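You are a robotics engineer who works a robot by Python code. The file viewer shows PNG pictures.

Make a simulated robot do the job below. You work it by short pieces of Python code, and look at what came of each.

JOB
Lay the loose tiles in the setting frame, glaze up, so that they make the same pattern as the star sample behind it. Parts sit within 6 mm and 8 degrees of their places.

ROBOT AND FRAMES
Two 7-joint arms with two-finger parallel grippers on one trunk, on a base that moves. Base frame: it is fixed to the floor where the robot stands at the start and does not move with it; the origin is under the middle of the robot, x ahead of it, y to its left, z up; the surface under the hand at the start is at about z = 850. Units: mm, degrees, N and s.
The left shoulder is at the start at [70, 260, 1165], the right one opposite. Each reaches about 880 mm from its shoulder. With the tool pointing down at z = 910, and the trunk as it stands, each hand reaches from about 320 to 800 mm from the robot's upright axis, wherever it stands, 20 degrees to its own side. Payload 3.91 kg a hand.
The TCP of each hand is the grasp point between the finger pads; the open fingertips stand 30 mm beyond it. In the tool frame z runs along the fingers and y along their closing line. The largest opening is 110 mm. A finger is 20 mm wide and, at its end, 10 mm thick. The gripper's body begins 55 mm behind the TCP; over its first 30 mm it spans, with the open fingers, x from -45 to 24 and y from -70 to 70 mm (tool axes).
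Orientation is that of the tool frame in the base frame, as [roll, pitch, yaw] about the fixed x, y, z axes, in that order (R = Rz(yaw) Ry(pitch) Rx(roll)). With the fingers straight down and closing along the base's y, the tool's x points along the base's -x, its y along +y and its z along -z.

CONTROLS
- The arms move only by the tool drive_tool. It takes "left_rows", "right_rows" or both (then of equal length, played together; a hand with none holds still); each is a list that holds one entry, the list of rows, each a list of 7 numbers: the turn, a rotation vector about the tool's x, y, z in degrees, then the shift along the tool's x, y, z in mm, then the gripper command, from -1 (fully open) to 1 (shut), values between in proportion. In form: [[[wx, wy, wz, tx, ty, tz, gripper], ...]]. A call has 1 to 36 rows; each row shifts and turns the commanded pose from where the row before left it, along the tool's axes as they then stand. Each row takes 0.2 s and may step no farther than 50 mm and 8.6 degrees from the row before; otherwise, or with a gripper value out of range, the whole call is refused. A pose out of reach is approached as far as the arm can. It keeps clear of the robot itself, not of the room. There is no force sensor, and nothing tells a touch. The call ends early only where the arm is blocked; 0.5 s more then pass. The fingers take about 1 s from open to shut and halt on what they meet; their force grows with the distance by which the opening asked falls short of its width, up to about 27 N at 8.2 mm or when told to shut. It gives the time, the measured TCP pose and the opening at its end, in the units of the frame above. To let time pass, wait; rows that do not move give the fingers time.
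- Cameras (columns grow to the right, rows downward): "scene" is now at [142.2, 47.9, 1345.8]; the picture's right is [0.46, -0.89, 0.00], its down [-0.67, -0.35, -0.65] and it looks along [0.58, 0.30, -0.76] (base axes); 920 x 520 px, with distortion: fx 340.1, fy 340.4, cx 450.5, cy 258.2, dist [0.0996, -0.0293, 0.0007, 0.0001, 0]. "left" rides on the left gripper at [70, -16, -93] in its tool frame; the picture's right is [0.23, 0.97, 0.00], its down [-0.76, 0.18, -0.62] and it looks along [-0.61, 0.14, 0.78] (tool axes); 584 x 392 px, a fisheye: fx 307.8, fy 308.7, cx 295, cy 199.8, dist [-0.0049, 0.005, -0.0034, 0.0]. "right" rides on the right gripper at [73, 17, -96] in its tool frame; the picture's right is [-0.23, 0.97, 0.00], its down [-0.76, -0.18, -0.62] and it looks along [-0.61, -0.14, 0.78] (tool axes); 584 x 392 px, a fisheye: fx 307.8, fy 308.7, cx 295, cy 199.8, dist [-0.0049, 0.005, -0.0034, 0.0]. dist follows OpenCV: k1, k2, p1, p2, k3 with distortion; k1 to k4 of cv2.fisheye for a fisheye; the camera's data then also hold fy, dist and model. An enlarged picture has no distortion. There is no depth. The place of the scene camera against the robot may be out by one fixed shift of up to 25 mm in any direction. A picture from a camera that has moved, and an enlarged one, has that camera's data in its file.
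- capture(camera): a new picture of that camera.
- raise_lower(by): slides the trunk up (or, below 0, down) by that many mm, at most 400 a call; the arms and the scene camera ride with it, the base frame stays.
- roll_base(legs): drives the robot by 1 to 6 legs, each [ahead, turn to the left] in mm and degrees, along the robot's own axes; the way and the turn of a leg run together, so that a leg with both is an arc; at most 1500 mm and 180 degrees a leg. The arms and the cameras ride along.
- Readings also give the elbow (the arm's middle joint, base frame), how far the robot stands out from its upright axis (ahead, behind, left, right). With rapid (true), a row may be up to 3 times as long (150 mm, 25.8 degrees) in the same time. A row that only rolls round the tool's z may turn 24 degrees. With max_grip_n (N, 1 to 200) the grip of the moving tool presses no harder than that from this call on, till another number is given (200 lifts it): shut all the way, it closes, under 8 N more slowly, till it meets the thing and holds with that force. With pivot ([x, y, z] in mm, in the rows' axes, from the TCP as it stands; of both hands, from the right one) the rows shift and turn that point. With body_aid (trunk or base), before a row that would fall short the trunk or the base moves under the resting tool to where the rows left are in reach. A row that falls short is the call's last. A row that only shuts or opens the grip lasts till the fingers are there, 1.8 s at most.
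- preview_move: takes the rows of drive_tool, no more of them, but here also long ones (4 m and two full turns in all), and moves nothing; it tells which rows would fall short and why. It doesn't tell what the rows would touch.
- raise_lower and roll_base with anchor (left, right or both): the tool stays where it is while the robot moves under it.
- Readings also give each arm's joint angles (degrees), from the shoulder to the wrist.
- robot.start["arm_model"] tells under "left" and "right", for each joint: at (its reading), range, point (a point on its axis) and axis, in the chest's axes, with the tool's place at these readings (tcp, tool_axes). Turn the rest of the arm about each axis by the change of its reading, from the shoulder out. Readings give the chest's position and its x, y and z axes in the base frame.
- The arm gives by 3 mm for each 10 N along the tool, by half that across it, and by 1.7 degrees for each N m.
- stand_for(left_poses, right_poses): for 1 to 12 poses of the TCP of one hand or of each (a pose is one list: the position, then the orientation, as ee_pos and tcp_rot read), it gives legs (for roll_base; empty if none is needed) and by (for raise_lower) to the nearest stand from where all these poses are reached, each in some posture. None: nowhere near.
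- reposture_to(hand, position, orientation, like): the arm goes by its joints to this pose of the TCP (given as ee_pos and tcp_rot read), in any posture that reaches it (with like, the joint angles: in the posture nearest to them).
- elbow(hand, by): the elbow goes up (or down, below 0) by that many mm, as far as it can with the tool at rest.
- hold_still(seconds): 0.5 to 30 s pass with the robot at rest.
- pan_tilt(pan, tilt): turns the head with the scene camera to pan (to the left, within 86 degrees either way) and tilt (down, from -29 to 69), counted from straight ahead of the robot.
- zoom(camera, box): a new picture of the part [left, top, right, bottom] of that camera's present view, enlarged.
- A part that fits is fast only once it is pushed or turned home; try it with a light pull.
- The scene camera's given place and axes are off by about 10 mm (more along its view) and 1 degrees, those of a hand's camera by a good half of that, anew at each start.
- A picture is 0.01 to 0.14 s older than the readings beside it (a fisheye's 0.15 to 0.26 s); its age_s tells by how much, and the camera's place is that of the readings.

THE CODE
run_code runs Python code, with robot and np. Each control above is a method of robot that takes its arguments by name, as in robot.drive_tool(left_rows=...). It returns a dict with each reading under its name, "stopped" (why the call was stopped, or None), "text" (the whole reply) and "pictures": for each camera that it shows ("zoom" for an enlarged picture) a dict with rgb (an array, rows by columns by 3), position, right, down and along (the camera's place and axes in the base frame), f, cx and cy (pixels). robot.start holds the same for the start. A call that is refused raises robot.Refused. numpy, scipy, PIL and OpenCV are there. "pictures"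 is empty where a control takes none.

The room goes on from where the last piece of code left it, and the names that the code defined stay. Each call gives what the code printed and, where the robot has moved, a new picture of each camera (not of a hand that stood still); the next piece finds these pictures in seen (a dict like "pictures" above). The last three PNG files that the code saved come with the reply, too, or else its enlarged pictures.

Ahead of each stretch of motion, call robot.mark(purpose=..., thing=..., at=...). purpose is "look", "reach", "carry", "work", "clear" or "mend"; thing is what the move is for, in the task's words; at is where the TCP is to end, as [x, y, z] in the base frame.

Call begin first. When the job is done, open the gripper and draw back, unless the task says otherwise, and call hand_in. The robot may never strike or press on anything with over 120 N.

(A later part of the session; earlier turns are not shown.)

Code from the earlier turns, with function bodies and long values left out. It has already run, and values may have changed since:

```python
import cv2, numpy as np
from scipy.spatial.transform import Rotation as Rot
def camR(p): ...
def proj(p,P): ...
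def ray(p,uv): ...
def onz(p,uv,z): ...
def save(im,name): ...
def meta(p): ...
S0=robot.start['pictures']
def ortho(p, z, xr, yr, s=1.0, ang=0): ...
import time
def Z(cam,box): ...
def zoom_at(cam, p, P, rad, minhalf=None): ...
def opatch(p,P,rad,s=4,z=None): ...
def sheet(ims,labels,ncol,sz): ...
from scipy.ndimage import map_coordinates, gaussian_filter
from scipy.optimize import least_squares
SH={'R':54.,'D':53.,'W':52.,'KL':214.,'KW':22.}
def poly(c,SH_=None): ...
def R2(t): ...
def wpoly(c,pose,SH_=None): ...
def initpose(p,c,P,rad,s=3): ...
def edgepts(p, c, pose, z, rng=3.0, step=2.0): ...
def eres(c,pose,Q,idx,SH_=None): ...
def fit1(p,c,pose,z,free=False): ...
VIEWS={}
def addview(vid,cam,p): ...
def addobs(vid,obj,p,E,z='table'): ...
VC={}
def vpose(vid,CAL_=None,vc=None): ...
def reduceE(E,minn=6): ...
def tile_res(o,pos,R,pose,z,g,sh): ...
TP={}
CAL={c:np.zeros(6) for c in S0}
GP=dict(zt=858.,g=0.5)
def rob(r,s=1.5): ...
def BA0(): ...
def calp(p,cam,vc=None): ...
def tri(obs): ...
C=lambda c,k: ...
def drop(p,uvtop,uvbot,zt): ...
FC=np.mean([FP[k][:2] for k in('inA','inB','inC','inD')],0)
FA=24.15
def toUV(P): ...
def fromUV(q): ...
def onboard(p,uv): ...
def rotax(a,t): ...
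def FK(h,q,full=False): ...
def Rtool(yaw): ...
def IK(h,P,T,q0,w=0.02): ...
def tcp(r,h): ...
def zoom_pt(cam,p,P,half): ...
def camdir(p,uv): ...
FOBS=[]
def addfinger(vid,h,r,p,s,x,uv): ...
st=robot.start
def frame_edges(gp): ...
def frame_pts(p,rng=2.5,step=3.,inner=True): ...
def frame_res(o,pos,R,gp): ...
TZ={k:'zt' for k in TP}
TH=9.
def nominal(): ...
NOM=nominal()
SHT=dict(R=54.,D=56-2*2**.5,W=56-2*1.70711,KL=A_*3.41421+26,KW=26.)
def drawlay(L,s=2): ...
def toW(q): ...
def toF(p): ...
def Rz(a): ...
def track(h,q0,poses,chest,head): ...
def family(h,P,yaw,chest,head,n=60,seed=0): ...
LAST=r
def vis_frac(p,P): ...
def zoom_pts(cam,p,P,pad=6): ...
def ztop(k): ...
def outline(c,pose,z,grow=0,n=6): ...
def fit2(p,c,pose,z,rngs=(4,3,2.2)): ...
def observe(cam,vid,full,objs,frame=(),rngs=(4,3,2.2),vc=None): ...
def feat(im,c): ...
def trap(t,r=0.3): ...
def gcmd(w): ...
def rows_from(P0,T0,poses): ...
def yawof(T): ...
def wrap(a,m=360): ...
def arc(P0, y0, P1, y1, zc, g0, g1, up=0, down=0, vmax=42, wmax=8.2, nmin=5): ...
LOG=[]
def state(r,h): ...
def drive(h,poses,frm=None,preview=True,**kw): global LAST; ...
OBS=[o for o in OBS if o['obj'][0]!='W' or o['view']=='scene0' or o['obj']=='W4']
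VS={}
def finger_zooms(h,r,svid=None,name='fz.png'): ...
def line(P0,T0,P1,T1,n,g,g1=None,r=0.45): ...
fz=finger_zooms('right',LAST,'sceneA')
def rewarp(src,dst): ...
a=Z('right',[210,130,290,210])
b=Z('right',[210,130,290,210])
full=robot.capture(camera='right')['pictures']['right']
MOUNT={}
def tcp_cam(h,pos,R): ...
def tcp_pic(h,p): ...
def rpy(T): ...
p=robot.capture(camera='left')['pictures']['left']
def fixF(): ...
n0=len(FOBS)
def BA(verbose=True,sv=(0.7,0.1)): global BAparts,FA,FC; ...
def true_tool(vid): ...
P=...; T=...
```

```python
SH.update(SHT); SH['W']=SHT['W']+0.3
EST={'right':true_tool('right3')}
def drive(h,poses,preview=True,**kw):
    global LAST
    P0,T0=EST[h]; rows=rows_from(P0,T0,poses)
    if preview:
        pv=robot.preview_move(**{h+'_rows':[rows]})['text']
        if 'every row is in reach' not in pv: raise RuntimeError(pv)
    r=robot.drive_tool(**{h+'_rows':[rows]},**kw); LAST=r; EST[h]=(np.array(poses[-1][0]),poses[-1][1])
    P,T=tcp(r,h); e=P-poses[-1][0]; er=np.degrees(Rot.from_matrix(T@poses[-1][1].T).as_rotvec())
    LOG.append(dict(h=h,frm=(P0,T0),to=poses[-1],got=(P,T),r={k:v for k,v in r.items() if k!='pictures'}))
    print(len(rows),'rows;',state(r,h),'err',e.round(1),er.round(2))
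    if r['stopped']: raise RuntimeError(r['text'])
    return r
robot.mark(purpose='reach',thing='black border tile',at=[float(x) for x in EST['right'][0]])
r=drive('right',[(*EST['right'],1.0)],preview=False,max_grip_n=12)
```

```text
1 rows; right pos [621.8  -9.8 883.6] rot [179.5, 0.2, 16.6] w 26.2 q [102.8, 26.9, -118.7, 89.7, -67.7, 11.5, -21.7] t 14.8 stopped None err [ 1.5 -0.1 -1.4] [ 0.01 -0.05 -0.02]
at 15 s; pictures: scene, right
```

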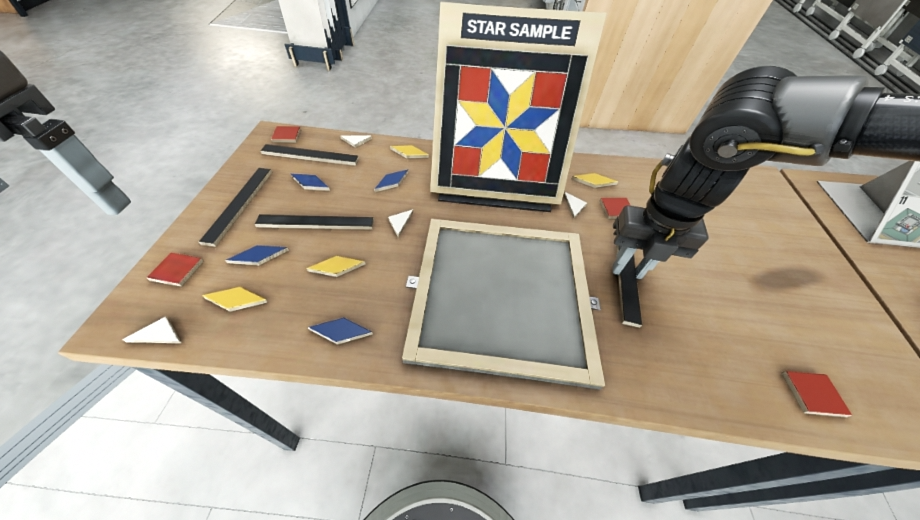

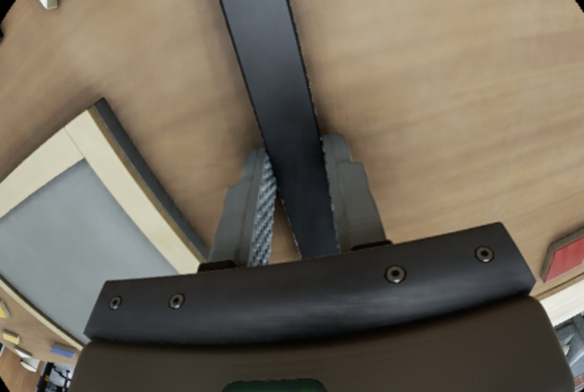

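```python
from scipy.optimize import minimize
FIN=124.5
def sdist(Q,V):
    a=V;d=np.roll(V,-1,0)-V;L2=(d*d).sum(1); W=Q[:,None]-a[None]; t=np.clip((W*d).sum(2)/L2,0,1)
    e=np.linalg.norm(W-t[...,None]*d,axis=2).min(1); ins=(W[...,0]*d[:,1]-W[...,1]*d[:,0]<0).all(1); return np.where(ins,-e,e)
def dense(c,p):
    V=wpoly(c,p,SHT)
    if c=='K': return V
    return np.concatenate([V[i]+(V[(i+1)%len(V)]-V[i])*np.array([[0],[.1],[.9]]) for i in range(len(V))])
PAIRS=[(a,b) for i,a in enumerate(NOM) for b in list(NOM)[i+1:] if min(sdist(dense(a[0],NOM[a]),wpoly(b[0],NOM[b],SHT)).min(),sdist(dense(b[0],NOM[b]),wpoly(a[0],NOM[a],SHT)).min())<4.5]
PLACED={}   # slot -> tile name
def laid(): return {s:toF(TP[k]) for s,k in PLACED.items()}
def gaps(L,only=None):
    out={}
    for a,b in PAIRS:
        if a in L and b in L and (only is None or a in only or b in only):
            out[a,b]=np.r_[sdist(dense(a[0],L[a]),wpoly(b[0],L[b],SHT)),sdist(dense(b[0],L[b]),wpoly(a[0],L[a],SHT))]
    for a in L:
        if a[0]=='K' and (only is None or a in only): out[a,'rim']=(FIN-np.abs(wpoly('K',L[a],SHT))).ravel()+0.7
    return out
PLAN=dict(NOM)
def layout():
    L0=laid(); free=[s for s in NOM if s not in L0]
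    for s in L0: L0[s][2]=NOM[s][2]+wrap(L0[s][2]-NOM[s][2],{'R':90,'W':360}.get(s[0],180))
    def f(x):
        L=dict(L0); L.update({s:NOM[s]+x[3*i:3*i+3] for i,s in enumerate(free)})
        return np.r_[np.concatenate([np.exp(-np.clip(g-2,-3,30)/1.2) for g in gaps(L,free).values()]),0.25*x]
    r=least_squares(f,np.concatenate([PLAN[s]-NOM[s] for s in free]),max_nfev=8,diff_step=None,ftol=1e-3)
    PLAN.update(L0); PLAN.update({s:NOM[s]+r.x[3*i:3*i+3] for i,s in enumerate(free)})
t=time.time(); layout(); print(time.time()-t,{s:(PLAN[s]-NOM[s]).round(2) for s in ['K@270','B@22','R@45','W@0']}, {k:v.min().round(2) for k,v in gaps(PLAN,['K@270','B@22']).items()})
# held tile: pose relative to the tool (planar), and its top's height under the TCP
def grasp_rel(P,T,pose,z):
    return dict(o=T.T@(np.r_[pose[:2],z]-P),M=T.T@Rz(pose[2]))
def tool_for(G,pose,z):
    T=Rz(pose[2])@G['M'].T; return np.r_[pose[:2],z]-T@G['o'],T
def arcT(P0,T0,P1,T1,dyaw,zc,g0,g1,**kw):
    # like arc(), but keeps / blends the small tilts
    A=arc(P0,0,P1,dyaw,zc,g0,g1,**kw); rv=Rot.from_matrix((Rz(dyaw)@T0).T@T1).as_rotvec(); assert np.linalg.norm(rv)<0.3,rv
    out=[];y=0;Tp=Rtool(0)
    for i,(Q,U,g) in enumerate(A):
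        y+=wrap(yawof(U)-yawof(Tp)); Tp=U
        out.append((Q,Rz(y)@T0@Rot.from_rotvec(rv*float(trap((i+1)/len(A)))).as_matrix(),g))
    return out
P0,T0=EST['right']; pk=TP['K4'].copy()
pk[:2]+=T0[:2,1]*((P0[:2]-pk[:2])@T0[:2,1])   # centred by the jaws
G=grasp_rel(P0,T0,pk,GP['zt']); print(G)
tp=toW(PLAN['K@270']); tp[2]=pk[2]+wrap(tp[2]-pk[2],180)
P1,T1=tool_for(G,tp,GP['zf']+TH+13)
poses=arcT(P0,T0,P1,T1,tp[2]-pk[2],P1[2]+18,1,1,up=2,down=1,vmax=30)
print(np.array([p[0] for p in poses]).round(0))
robot.mark(purpose='carry',thing='black border tile',at=[float(x) for x in P1-[0,0,11]])
r=drive('right',poses)
```

```text
3.705756187438965 {'K@270': array([-0.28, -1.44,  0.01]), 'B@22': array([0.3 , 0.29, 0.03]), 'R@45': array([ 1.11,  0.98, -0.09]), 'W@0': array([ 1.3 ,  0.39, -0.02])} {('B@22', 'Y@67'): np.float64(2.54), ('B@22', 'B@112'): np.float64(4.25), ('B@22', 'B@292'): np.float64(4.25), ('B@22', 'Y@337'): np.float64(2.6), ('B@22', 'R@45'): np.float64(2.62), ('B@22', 'W@0'): np.float64(2.62), ('B@22', 'K@0'): np.float64(4.56), ('Y@247', 'K@270'): np.float64(3.7), ('B@292', 'K@270'): np.float64(4.56), ('K@0', 'K@270'): np.float64(3.15), ('R@225', 'K@270'): np.float64(2.43), ('K@180', 'K@270'): np.float64(3.15), ('R@315', 'K@270'): np.float64(2.28), ('W@270', 'K@270'): np.float64(2.13), ('K@270', 'rim'): np.float64(1.15)}
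{'o': array([ 0.68474505, -0.21914266, 25.29778014]), 'M': array([[ 0.99998994,  0.00074771, -0.00442257],
       [ 0.00078599, -0.9999622 ,  0.00865895],
       [-0.00441592, -0.00866234, -0.99995273]])}
[[620. -10. 888.]
 [620. -10. 899.]
 [617.  -7. 914.]
 [601.   5. 925.]
 [580.  21. 928.]
 [560.  37. 927.]
 [539.  53. 922.]
 [523.  65. 916.]
 [520.  68. 911.]
 [520.  68. 910.]]
10 rows; right pos [521.8  66.7 908. ] rot [179.8, 0.3, 23.9] w 26.2 q [104.5, 17.9, -112.2, 103.3, -70.0, 9.7, -6.8] t 17.3 stopped None err [ 1.8 -1.  -2. ] [ 0.25  0.16 -0.34]
at 17 s; pictures: scene, right
```

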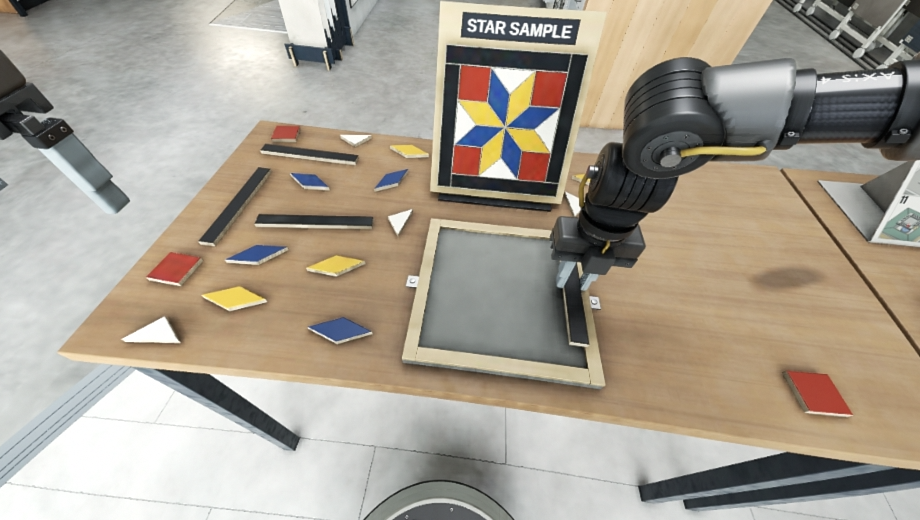

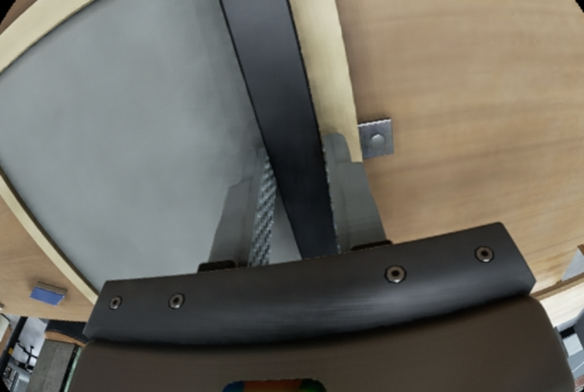

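```python
def hits_box(C,X,P,T,lo,hi):
    o=(C-P)@T; d=(X-C)@T; d=np.where(np.abs(d)<1e-9,1e-9,d); t1=(np.array(lo)-o)/d; t2=(np.array(hi)-o)/d
    a=np.minimum(t1,t2).max(-1); b=np.maximum(t1,t2).min(-1); return (a<b)&(b>0)&(a<1)
def hits_prism(C,X,c,P,M,grow=1.0):
    V=poly(c); o=(C-P)@M; d=(X-C)@M; a=np.zeros(len(X)); b=np.ones(len(X))*0.995
    E=np.roll(V,-1,0)-V; Nn=np.c_[E[:,1],-E[:,0],np.zeros(len(V))]; Nn/=np.linalg.norm(Nn,axis=1)[:,None]
    pl=[(n,n[:2]@v+grow) for n,v in zip(Nn,V)]+[(np.array([0,0,1.]),0.3),(np.array([0,0,-1.]),TH)]
    for n,k in pl:
        dn=d@n; dn=np.where(np.abs(dn)<1e-9,1e-9,dn); t=(k-o@n)/dn; a=np.where(dn<0,np.maximum(a,t),a); b=np.where(dn>0,np.minimum(b,t),b)
    return a<b
def hand_occ(P,T,w,own):
    m=0.8 if own else 2.
    B=[([-10-m,w/2+0.3,-55],[10+m,w/2+11+m,30+m]),([-10-m,-w/2-11-m,-55],[10+m,-w/2-0.3,30+m]),([-10-m,w/2+.3,-55],[10+m,w/2+18,12]),([-10-m,-w/2-18,-55],[10+m,-w/2-.3,12]),([-46,-74,-100],[26,74,-52])]
    if not own: B+=[([-62,-62,-270],[62,62,-95]),([40,-50,-135],[105,50,-80])]
    return lambda C,X: np.any([hits_box(C,X,P,T,lo,hi) for lo,hi in B],0)
def edges3(c,P,M):
    V=poly(c)@M[:,:2].T+P; return V,np.roll(V,-1,0)
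def find_edges(p,c,A,B,up,rng,occ,step):
    im=p['rgb']; key='_f'+c
    if key not in p: p[key]=gaussian_filter(im.astype(np.float32).mean(2)/200 if c=='F' else feat(im,c),0.7)
    F=p[key]; H,W=F.shape; out=[]; ts=np.arange(-rng,rng+1e-6,0.1); C=p['position']
    for i in range(len(A)):
        a,b=A[i],B[i]; L=np.linalg.norm(b-a); d=(b-a)/L; n=np.cross(d,up); facing=(C-a)@n
        if c=='F' and facing>-3: continue
        ss=np.arange(3.5,L-3.4,step); Q=a+d*ss[:,None,None]+ts[None,:,None]*n; UV=proj(p,Q)
        ok=(UV.min((1,2))>2)&(UV[...,0].max(1)<W-3)&(UV[...,1].max(1)<H-3)
        if occ is not None: ok&=~(occ(C,Q[:,0])|occ(C,Q[:,-1])|occ(C,Q[:,len(ts)//2]))
        for uv in UV[ok]:
            f=map_coordinates(F,[uv[:,1],uv[:,0]],order=1); top=f[:5].mean()
            if top<(0.65 if c=='F' else 0.55) or f[len(ts)//3:].min()>top-(0.15 if c in 'FW' else 0.25): continue
            if c=='F':
                col=im[int(uv[2,1]),int(uv[2,0])].astype(float)
                if not 0.05<(col[0]-col[2])/(col[0]+col[2]+8)<0.24: continue
            g=-np.gradient(gaussian_filter(f,1.3)); j=np.argmax(g); thr=0.5*g[j] if c!='W' or facing<0 else min(0.5*g[j],0.025)
            for jj in range(2,j):
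                if g[jj]>thr and g[jj]>=g[jj-1] and g[jj]>=g[jj+1]: j=jj;break
            if j<2 or j>len(ts)-3: continue
            den=g[j-1]-2*g[j]+g[j+1]; dj=0.5*(g[j-1]-g[j+1])/den if den<0 else 0
            out.append((i,*(uv[j]+dj*(uv[j+1]-uv[j-1])/2)))
    return np.array(out).reshape(-1,3)
def res3(A,B,up,idx,D,pos,R,g):
    a=A[idx]; d=B[idx]-a; d=d/np.linalg.norm(d,axis=1)[:,None]; Dw=D@R
    a=a-up*g*((np.cross(d,up)*(pos-a)).sum(1)>0)[:,None]
    N=np.cross(a-pos,d); N/=np.linalg.norm(N,axis=1)[:,None]
    return (N*Dw).sum(1)*np.abs((a-pos)@up/(Dw@up))
def frame3():
    A,B=frame_edges(GP); return np.c_[A,np.full(8,GP['zr'])],np.c_[B,np.full(8,GP['zr'])]
SV=VC['sceneA'].copy(); UP=np.array([0,0,1.]); ZT={}; SIG={k:0.4 for k in TP}
def ztop(k): return GP['zt'] if TZ[k]=='zt' else GP['zf']+TH
def locate(h,tiles=(),held=None,G=None,frame=True,hboxes=(),sboxes=(),name='loc.png',free_z=(),sg=(0.6,0.5,0.35,0.6,0.6,0.6),rngs=(3.5,2.2,1.6),verbose=True,use_est=True):
    """hboxes / sboxes: lists of world point sets to enlarge in the hand / head camera"""
    global SV
    views=[]; pf={}
    for cam,boxes in ((h,hboxes),('scene',sboxes)):
        if not len(boxes): continue
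        pf[cam]=robot.capture(camera=cam)['pictures'][cam]; q=calp(pf[cam],cam,SV if cam=='scene' else None)
        for b in boxes:
            zp=Z(cam,b) if np.ndim(b)==1 else zoom_pts(cam,q,np.asarray(b),4)
            if zp is not None: views.append((cam,zp))
    useh=h in pf; w=LAST[h+'_width']; Pe,Te=EST[h]
    if useh: Pn,Tn=tcp_pic(h,pf[h]); c0=calp(pf[h],h); Cn=c0['position']; Rn=camR(c0)
    tiles=list(tiles); nt=len(tiles); x=np.zeros(18+4*nt); x[6:12]=SV
    def tool(x):
        if not useh: return Pe+x[:3],Rot.from_rotvec(np.radians(x[3:6])).as_matrix()@Te
        Q=Rot.from_rotvec(np.radians(x[3:6])).as_matrix(); return Pn+x[:3],Q@Tn
    def campose(cam,x):
        if cam=='scene': q=calp(pf[cam],cam,x[6:12]); return q['position'],camR(q)
        P,T=tool(x); Q=T@Tn.T; return P+Q@(Cn-Pn),Rn@Q.T
    def objs(x):
        O={}
        for i,k in enumerate(tiles):
            p=TP[k]+x[18+4*i:21+4*i]; O[k]=(np.r_[p[:2],ztop(k)+x[21+4*i]],Rz(p[2]))
        if held:
            P,T=tool(x); O[held]=(P+T@(G['o']+x[12:15]),T@Rot.from_rotvec(np.radians(x[15:18])).as_matrix()@G['M'])
        return O
    FA3=frame3(); SV0=SV.copy()
    for rng in rngs:
        P,T=tool(x); O=objs(x); obs=[]
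        for vi,(cam,zp) in enumerate(views):
            pos,R=campose(cam,x); zp.update(position=pos,right=R[0],down=R[1],along=R[2]); ho=hand_occ(P,T,w,cam!='scene')
            occ=(lambda C,X: ho(C,X)|hits_prism(C,X,held[0],*O[held])) if held else ho
            for k in O:
                E=find_edges(zp,k[0],*edges3(k[0],*O[k]),O[k][1][:,2],rng,ho if k==held else occ,1.5 if k[0]!='K' else 2.5); E=reduceE(E,6)
                if len(E): obs.append((vi,k,E[:,0].astype(int),camdir(zp,E[:,1:]),E))
            if frame:
                oc2=lambda C,X: occ(C,X)|np.any([hits_prism(C,X,k[0],*O[k]) for k in O if k[0]=='K']+[np.zeros(len(X),bool)],0)
                E=reduceE(find_edges(zp,'F',*FA3,UP,rng,oc2,2.5),8)
                if len(E): obs.append((vi,'F',E[:,0].astype(int),camdir(zp,E[:,1:]),E))
        def f(x,parts=False):
            O=objs(x); cp={c:campose(c,x) for c in pf}; r=[]; raw=[]
            for vi,k,idx,D,E in obs:
                cam=views[vi][0]; pos,R=cp[cam]
                e=res3(*FA3,UP,idx,D,pos,R,0) if k=='F' else res3(*edges3(k[0],*O[k]),O[k][1][:,2],idx,D,pos,R,GP['g'])
                s=(0.25 if k=='F' else 0.3 if k[0]=='W' else 0.13)*(1.3 if cam=='scene' else 1); e_=e/s
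                raw.append(e); r.append(np.sign(e_)*2*np.sqrt(np.log1p((e_/2)**2)))
            if parts: return raw
            r.append(x[:6]/[.8,.8,.9,.1,.1,.1] if useh else x[:6]/[1,1,1,.3,.3,.3])
            r.append((x[6:12]-SV0)/[1,1,1,.08,.08,.08]); r.append(x[12:18]/np.array(sg))
            for i,k in enumerate(tiles): s=SIG[k]; r.append(x[18+4*i:22+4*i]/[s,s,s*(0.4 if k[0]=='K' else 1.2),2. if k in free_z else 0.12])
            return np.concatenate(r)
        sol=least_squares(f,x,max_nfev=15); x=sol.x
    cov=np.linalg.inv(sol.jac.T@sol.jac); sd=np.sqrt(np.diag(cov)); raw=f(x,True); O=objs(x); P,T=tool(x)
    ims=[]
    for vi,(cam,zp) in enumerate(views):
        pos,R=campose(cam,x); zp.update(position=pos,right=R[0],down=R[1],along=R[2]); im=zp['rgb'].copy()
        for v,k,idx,D,E in obs:
            if v==vi:
                for j in range(0,len(E),2): cv2.line(im,tuple(np.round(E[j,1:]*16).astype(int)),tuple(np.round(E[j+1,1:]*16).astype(int)),(0,255,0),1,cv2.LINE_AA,4)
        for k in O:
            for uv in proj(zp,edges3(k[0],*O[k])[0]):
                if np.abs(uv).max()<5000: cv2.circle(im,tuple(np.round(uv*16).astype(int)),40,(255,0,255),1,cv2.LINE_AA,4)
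        ims.append(cv2.resize(im,(int(im.shape[1]*500/im.shape[0]),500),interpolation=cv2.INTER_AREA))
    rows=[[]]
    for im in ims:
        if sum(a.shape[1] for a in rows[-1])+im.shape[1]>1800: rows.append([])
        rows[-1].append(im)
    rows=[np.hstack(r_) for r_ in rows]; Wm=max(r_.shape[1] for r_ in rows)
    if name: save(np.vstack([np.pad(r_,((0,0),(0,Wm-r_.shape[1]),(0,0))) for r_ in rows]),name)
    out=dict(P=P,T=T,O=O,x=x,sd=sd,tiles={k:(TP[k]+x[18+4*i:21+4*i],x[21+4*i],sd[18+4*i:22+4*i]) for i,k in enumerate(tiles)},views=views,obs=obs)
    if held: out['G']=dict(o=T.T@(O[held][0]-P),M=T.T@O[held][1])
    if verbose:
        print('tool',P.round(2),rpy(T),'vs est',(P-Pe).round(2),np.degrees(Rot.from_matrix(T@Te.T).as_rotvec()).round(2),'sd',sd[:6].round(2))
        if 'scene' in pf: print('scene d',(x[6:12]-SV0).round(2))
        if held: print('held d',x[12:18].round(2),'sd',sd[12:18].round(2),'uv',toUV(O[held][0]).round(2),'ang',round(yawof(O[held][1])-FA,2),'bottom above floor',round(O[held][0][2]-TH-GP['zf'],2),'tilt',np.degrees(O[held][1][:2,2]@R2(FA)).round(2),'depth',round(30-out['G']['o'][2],2))
        print({k:(x[18+4*i:22+4*i].round(2).tolist(),round(float(sd[18+4*i:20+4*i].max()),2)) for i,k in enumerate(tiles)})
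        print('edges',[(views[o[0]][0][0],o[1],len(o[2])//2,round(float(np.abs(e).max()),2)) for o,e in zip(obs,raw)])
    return out
def sq(c,r,z): return np.c_[fromUV(np.array(c)+np.array([[1,1],[1,-1],[-1,1],[-1,-1]])*r),np.full(4,z)]
L=locate('right',tiles=['B4','R4','Y2'],held='K4',G=G,hboxes=[[190,5,400,140],[170,110,400,290],[3,3,200,150],[3,130,150,320]],sboxes=[sq((-100,-100),55,870),sq((90,-90),60,870),sq((-100,110),55,865),sq((100,100),55,865)])
```

```text
tool [520.09  67.4  908.46] [179.68   0.28  23.96] vs est [ 0.14 -0.31 -1.53] [ 0.15  0.1  -0.28] sd [0.24 0.14 0.34 0.07 0.05 0.05]
scene d [ 0.13  0.08 -0.2  -0.   -0.01  0.  ]
held d [ 0.51  0.29 -1.01  0.27 -0.03 -0.21] sd [0.15 0.07 0.26 0.49 0.2  0.07] uv [  14.23 -111.59] ang -0.06 bottom above floor 12.48 tilt [ 0.05 -0.44] depth 5.71
{'B4': ([-0.05, 0.13, 0.05, 0.02], 0.23), 'R4': ([0.0, 0.0, 0.0, 0.0], 0.4), 'Y2': ([0.0, 0.0, 0.0, 0.0], 0.4)}
edges [('r', 'K4', 2, 0.33), ('r', 'F', 1, 0.11), ('r', 'K4', 2, 0.15), ('r', 'F', 1, 0.14), ('r', 'K4', 2, 0.11), ('r', 'F', 2, 0.18), ('r', 'B4', 3, 0.29), ('r', 'F', 1, 0.06), ('s', 'K4', 3, 0.13), ('s', 'F', 2, 0.23), ('s', 'F', 1, 0.0), ('s', 'B4', 2, 0.04), ('s', 'F', 2, 0.07), ('s', 'F', 2, 0.05)]
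at 17 s; pictures: loc.png
```

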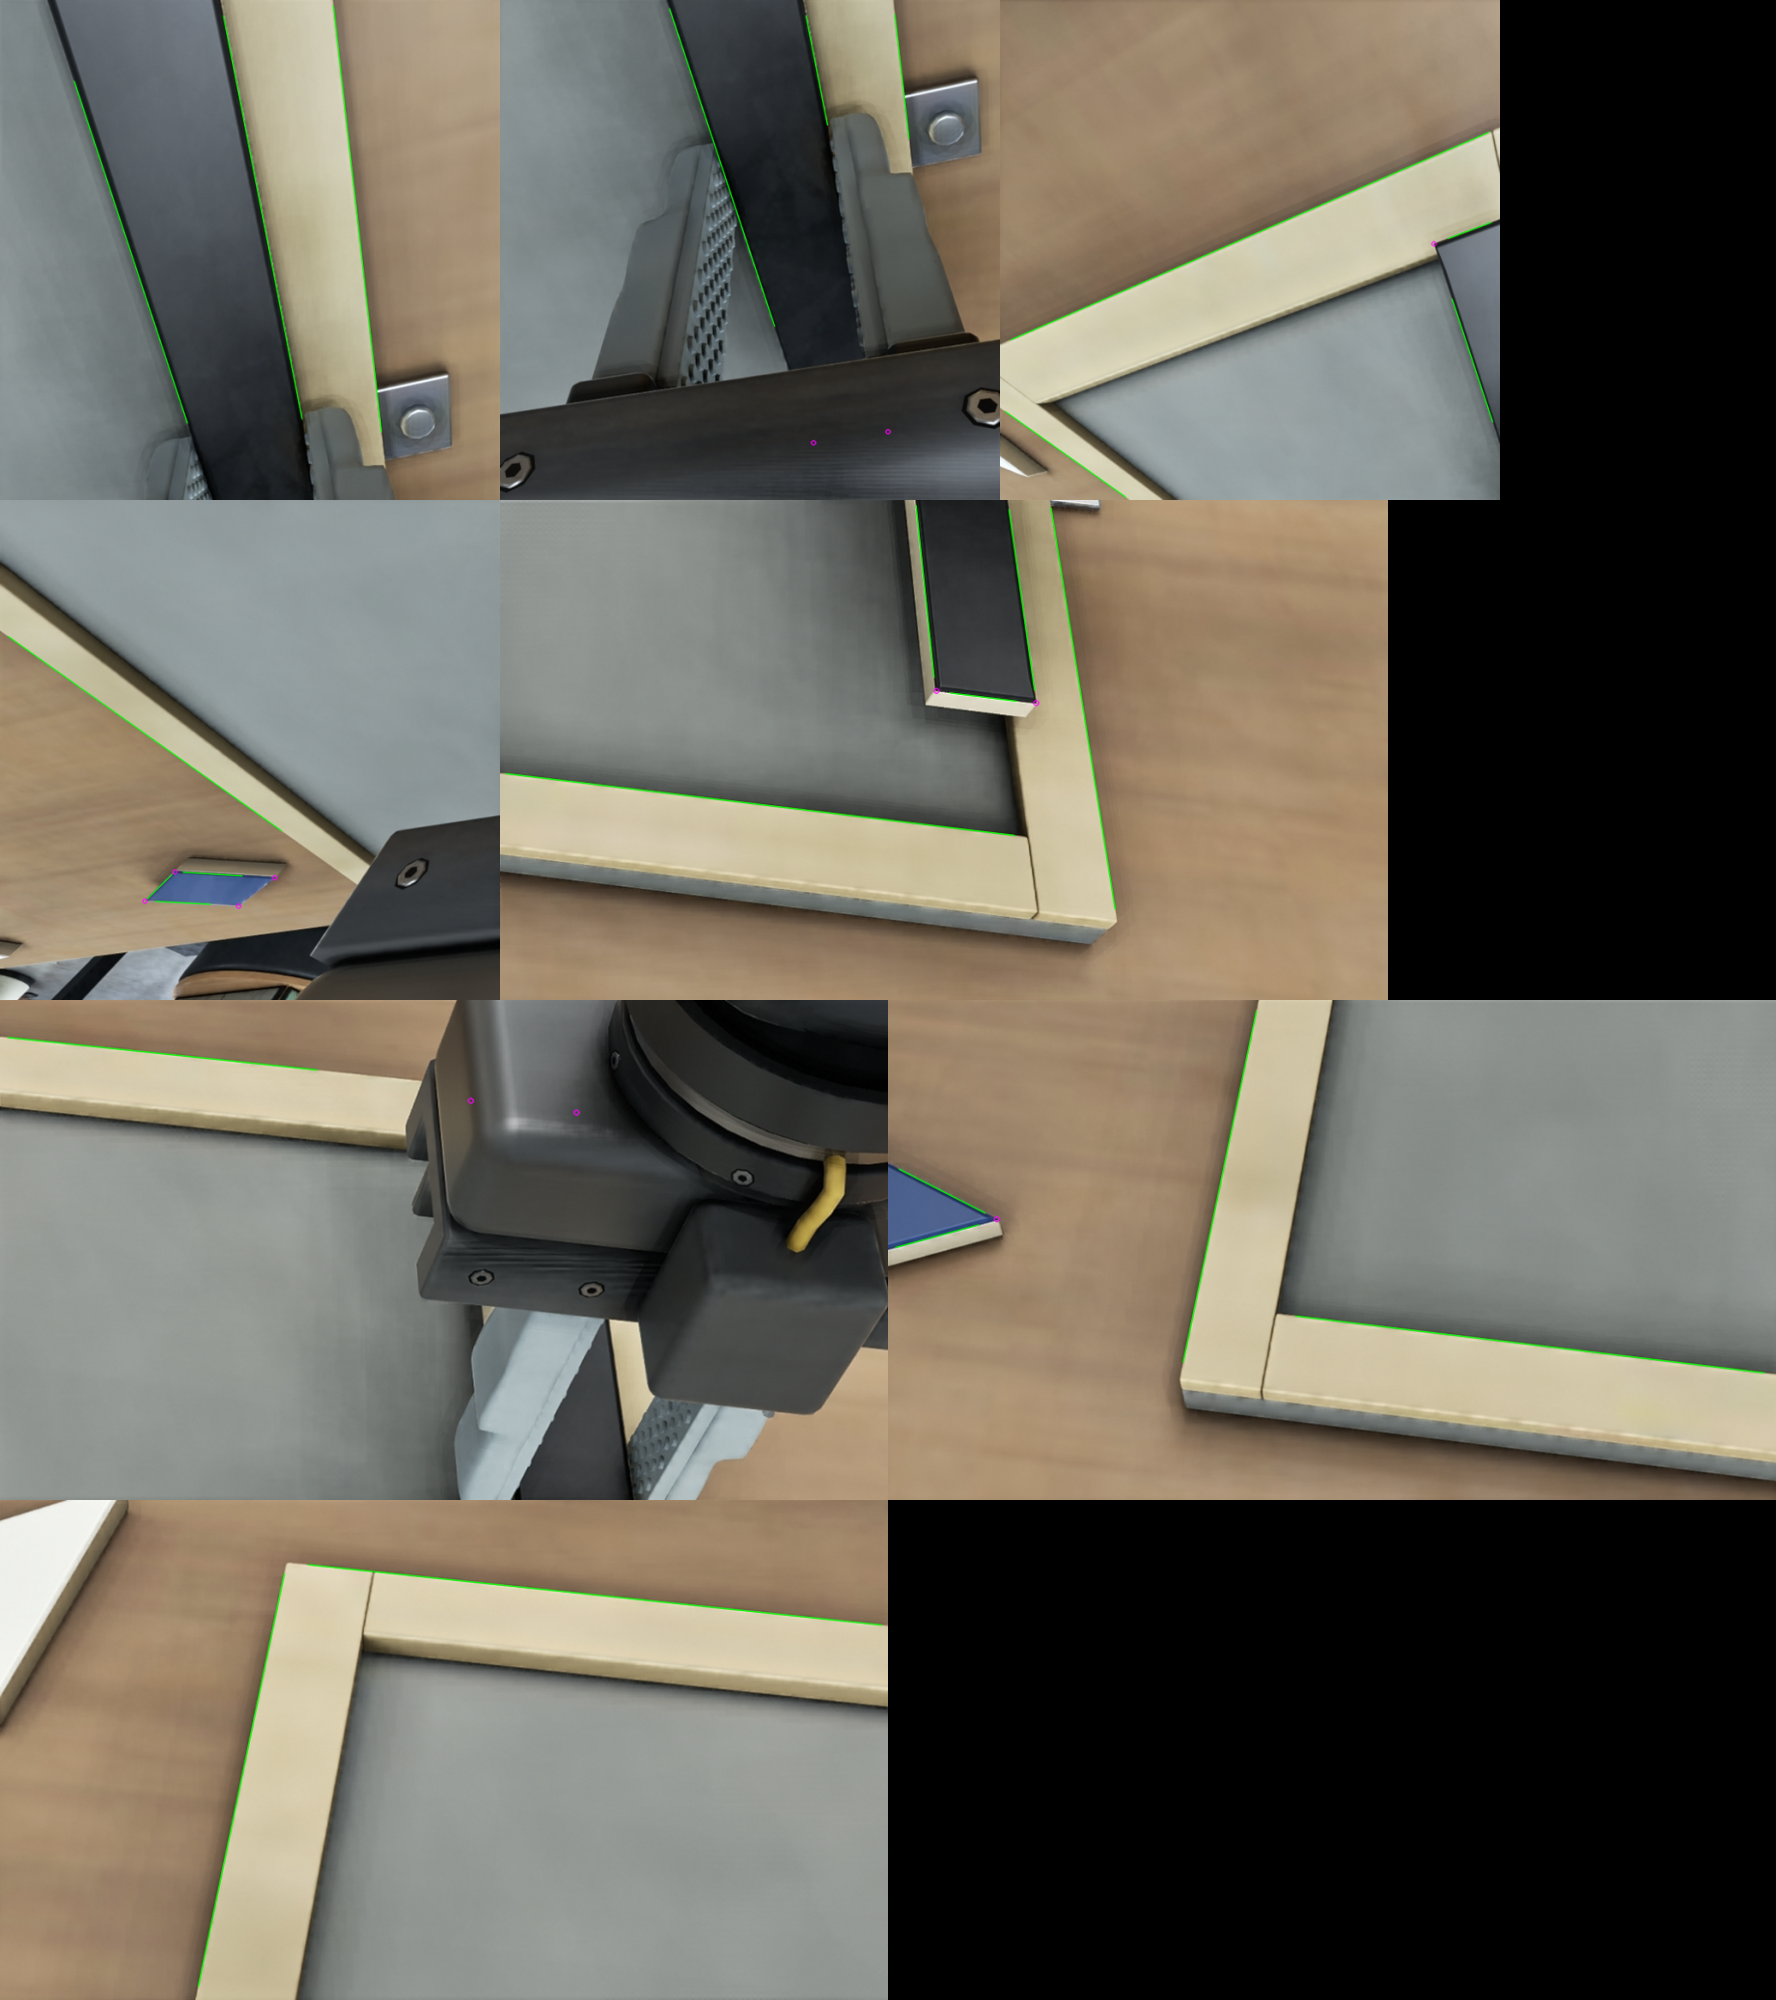

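```python
def gaps(L,only=None):
    out={}
    for a,b in PAIRS:
        if a in L and b in L and (only is None or a in only or b in only):
            out[a,b]=np.r_[sdist(dense(a[0],L[a]),wpoly(b[0],L[b],SHT)),sdist(dense(b[0],L[b]),wpoly(a[0],L[a],SHT))]
    for a in L:
        if a[0]=='K' and (only is None or a in only): out[a,'rim']=np.tile((FIN-np.abs(wpoly('K',L[a],SHT))).ravel(),4)
    return out
layout(); print({s:(PLAN[s]-NOM[s]).round(2) for s in ['K@270','B@22','R@45','W@0']}, {k:v.min().round(2) for k,v in gaps(PLAN,['K@270']).items()})
SYM={'R':90,'W':360,'K':180,'B':180,'Y':180}
def place_pose(L,k,slot,ztip,level=True):
    G=L['G']; cur=yawof(L['O'][k][1]); tp=toW(PLAN[slot]); tp[2]=cur+wrap(tp[2]-cur,SYM[k[0]])
    T=Rz(tp[2]-cur)@L['T']
    if level:
        Tl=Rz(tp[2])@G['M'].T; T=T@Rot.from_rotvec(0.6*Rot.from_matrix(T.T@Tl).as_rotvec()).as_matrix()
    P=np.r_[tp[:2],0]-T@G['o']; P[2]=ztip+30; return P,T,tp
EST['right']=(L['P'],L['T']); G=L['G']
P1,T1,tp=place_pose(L,'K4','K@270',868.9); print(P1,rpy(T1))
r=drive('right',line(*EST['right'],P1,T1,4,1.0),preview=False)
L=locate('right',tiles=['B4'],held='K4',G=G,hboxes=[[190,5,400,140],[170,110,400,290],[3,3,200,150],[3,130,150,320]],sboxes=[sq((-100,-100),55,870),sq((-100,110),55,865),sq((100,100),55,865)],sg=(.3,.3,.3,.4,.4,.3))
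```

```text
{'K@270': array([-0.66, -0.44, -0.02]), 'B@22': array([-0.73,  0.07, -0.06]), 'R@45': array([ 0.55,  0.34, -0.09]), 'W@0': array([ 0.64,  0.99, -0.09])} {('Y@247', 'K@270'): np.float64(2.46), ('B@292', 'K@270'): np.float64(4.57), ('K@0', 'K@270'): np.float64(1.81), ('R@225', 'K@270'): np.float64(2.05), ('K@180', 'K@270'): np.float64(1.81), ('R@315', 'K@270'): np.float64(1.88), ('W@270', 'K@270'): np.float64(1.75), ('K@270', 'rim'): np.float64(1.42)}
[518.58778965  68.54604608 898.9       ] [179.41   0.25  24.  ]
4 rows; right pos [521.1  69.1 899.5] rot [179.8, 0.3, 23.9] w 26.2 q [103.6, 17.6, -112.5, 103.0, -69.7, 8.7, -6.8] t 18.3 stopped None err [2.5 0.6 0.6] [ 0.33  0.21 -0.11]
tool [519.55  68.26 899.35] [179.7    0.29  23.98] vs est [ 0.96 -0.29  0.45] [ 0.24  0.16 -0.02] sd [0.23 0.13 0.34 0.07 0.05 0.05]
scene d [ 0.11  0.02  0.16 -0.   -0.02  0.01]
held d [-0.06 -0.06 -0.08 -0.07  0.02  0.11] sd [0.13 0.06 0.23 0.36 0.19 0.07] uv [  14.02 -110.51] ang -0.16 bottom above floor 3.45 tilt [ 0.05 -0.39] depth 5.79
{'B4': ([0.0, 0.19, 0.04, 0.0], 0.23)}
edges [('r', 'K4', 2, 0.16), ('r', 'F', 1, 0.07), ('r', 'K4', 2, 0.09), ('r', 'F', 1, 0.04), ('r', 'K4', 1, 0.04), ('r', 'F', 2, 0.1), ('r', 'B4', 3, 0.35), ('r', 'F', 1, 0.09), ('s', 'K4', 3, 0.16), ('s', 'F', 2, 0.11), ('s', 'B4', 2, 0.03), ('s', 'F', 2, 0.07), ('s', 'F', 2, 0.12)]
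at 18 s; pictures: scene, right, loc.png
```

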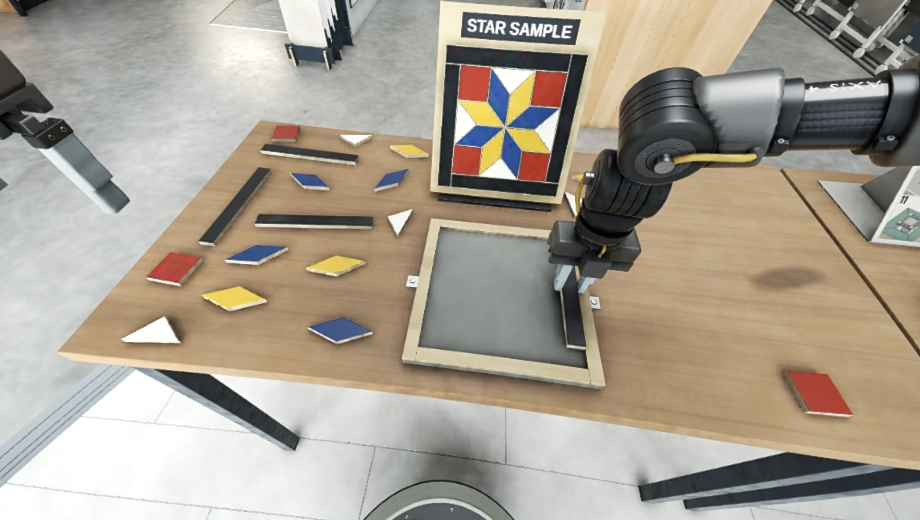

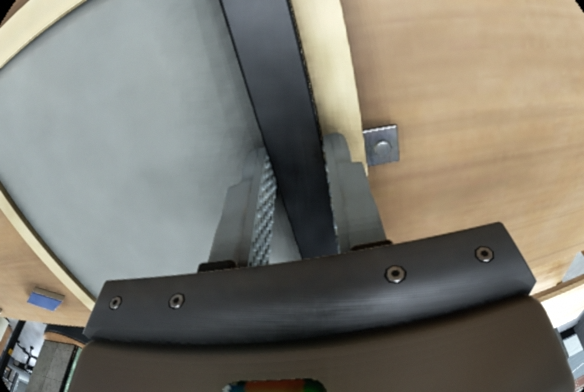

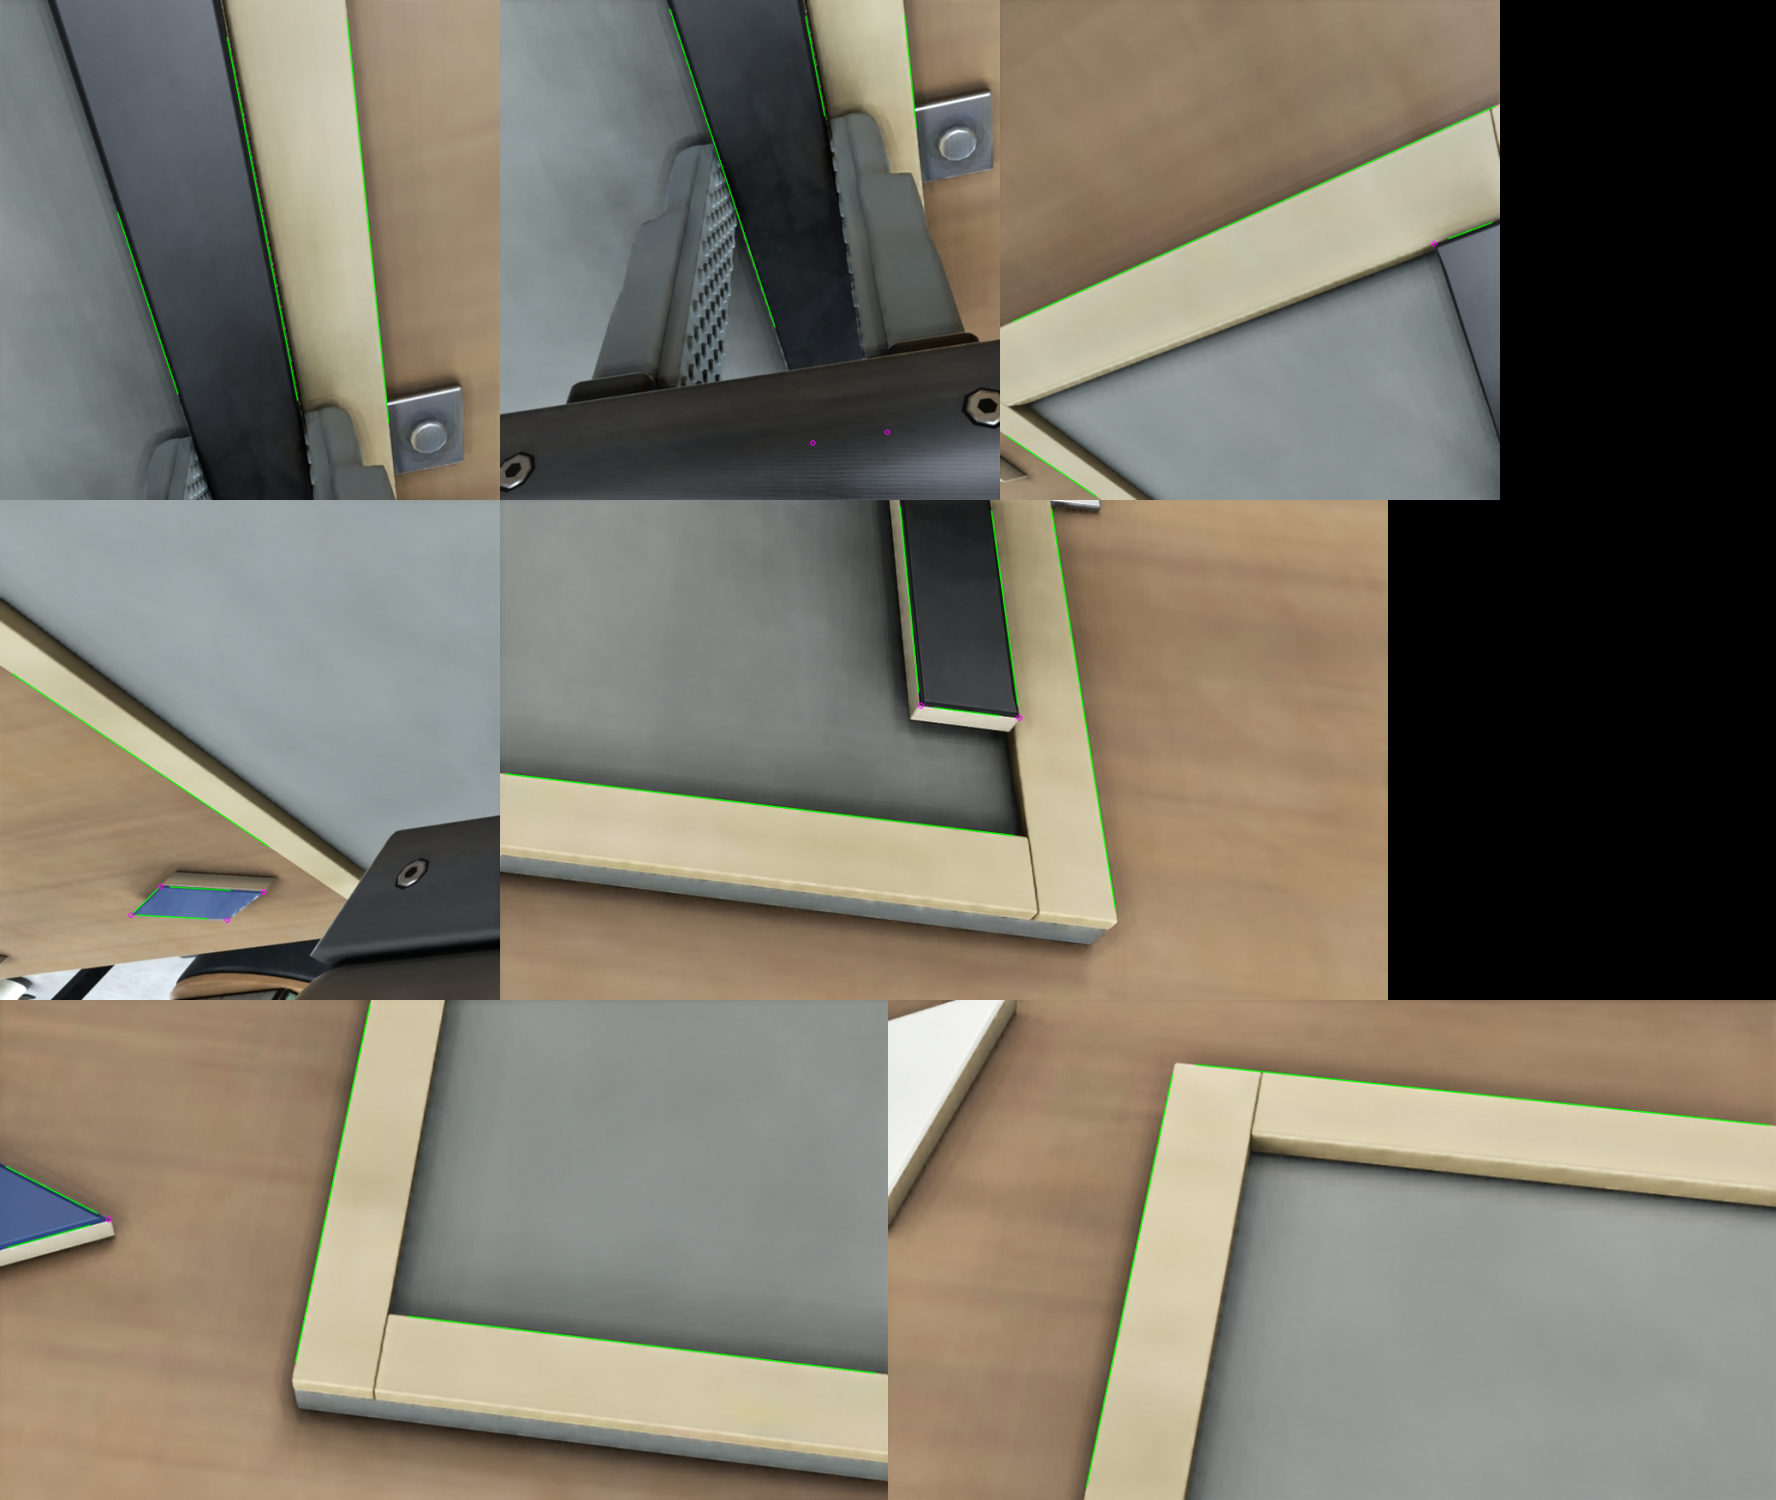

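```python
EST['right']=(L['P'],L['T'])
def release(h,k,slot,L,dw=8):
    P,T=EST[h]; w=LAST[h+'_width']+dw
    robot.mark(purpose='clear',thing=NAME[k[0]],at=[float(x) for x in P])
    drive(h,[(P,T,gcmd(w))],preview=False)
    Pk,M=L['O'][k]; OLD[k]=TP[k].copy(); TP[k]=np.r_[Pk[:2],yawof(M)]; TZ[k]='floor'; SIG[k]=1.0; PLACED[slot]=k; OPEN[h]=gcmd(w)
NAME={'K':'black border tile','R':'red square tile','W':'white triangle tile','Y':'yellow diamond tile','B':'blue diamond tile'}
OLD={}; OPEN={'left':-1,'right':-1}; TPB={k:v.copy() for k,v in TP.items()}
release('right','K4','K@270',L)
L=locate('right',tiles=['K4','B4'],free_z=['K4'],hboxes=[[190,5,400,140],[170,110,400,290],[3,3,200,150],[3,130,150,320]],sboxes=[sq((-100,-100),55,870),sq((-100,110),55,865),sq((100,100),55,865)])
print(toF(L['tiles']['K4'][0]),L['tiles']['K4'][2])
```

```text
1 rows; right pos [521.1  69.5 899. ] rot [179.2, 0.2, 23.9] w 34.2 q [103.6, 17.1, -112.7, 102.8, -70.0, 8.7, -6.6] t 19.1 stopped None err [ 1.5  1.2 -0.4] [-0.42 -0.29 -0.08]
tool [519.22  68.7  898.63] [179.2    0.25  23.91] vs est [-0.33  0.43 -0.72] [-0.44 -0.24 -0.07] sd [0.24 0.14 0.35 0.08 0.05 0.05]
scene d [ 0.24  0.21 -0.3   0.02  0.   -0.03]
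{'K4': ([0.8, 0.52, 0.05, -1.27], 0.25), 'B4': ([0.02, 0.01, 0.21, -0.06], 0.23)}
edges [('r', 'K4', 2, 1.38), ('r', 'F', 1, 0.12), ('r', 'K4', 2, 0.21), ('r', 'F', 1, 0.11), ('r', 'K4', 1, 0.06), ('r', 'F', 2, 0.38), ('r', 'B4', 3, 0.64), ('r', 'F', 1, 0.32), ('s', 'K4', 3, 0.19), ('s', 'F', 2, 0.2), ('s', 'B4', 2, 0.04), ('s', 'F', 2, 0.16), ('s', 'F', 2, 0.1)]
[  14.96428842 -110.36540806   -0.10866477] [0.25313352 0.1548934  0.08004118 0.46870551]
at 19 s; pictures: scene, right, loc.png
```

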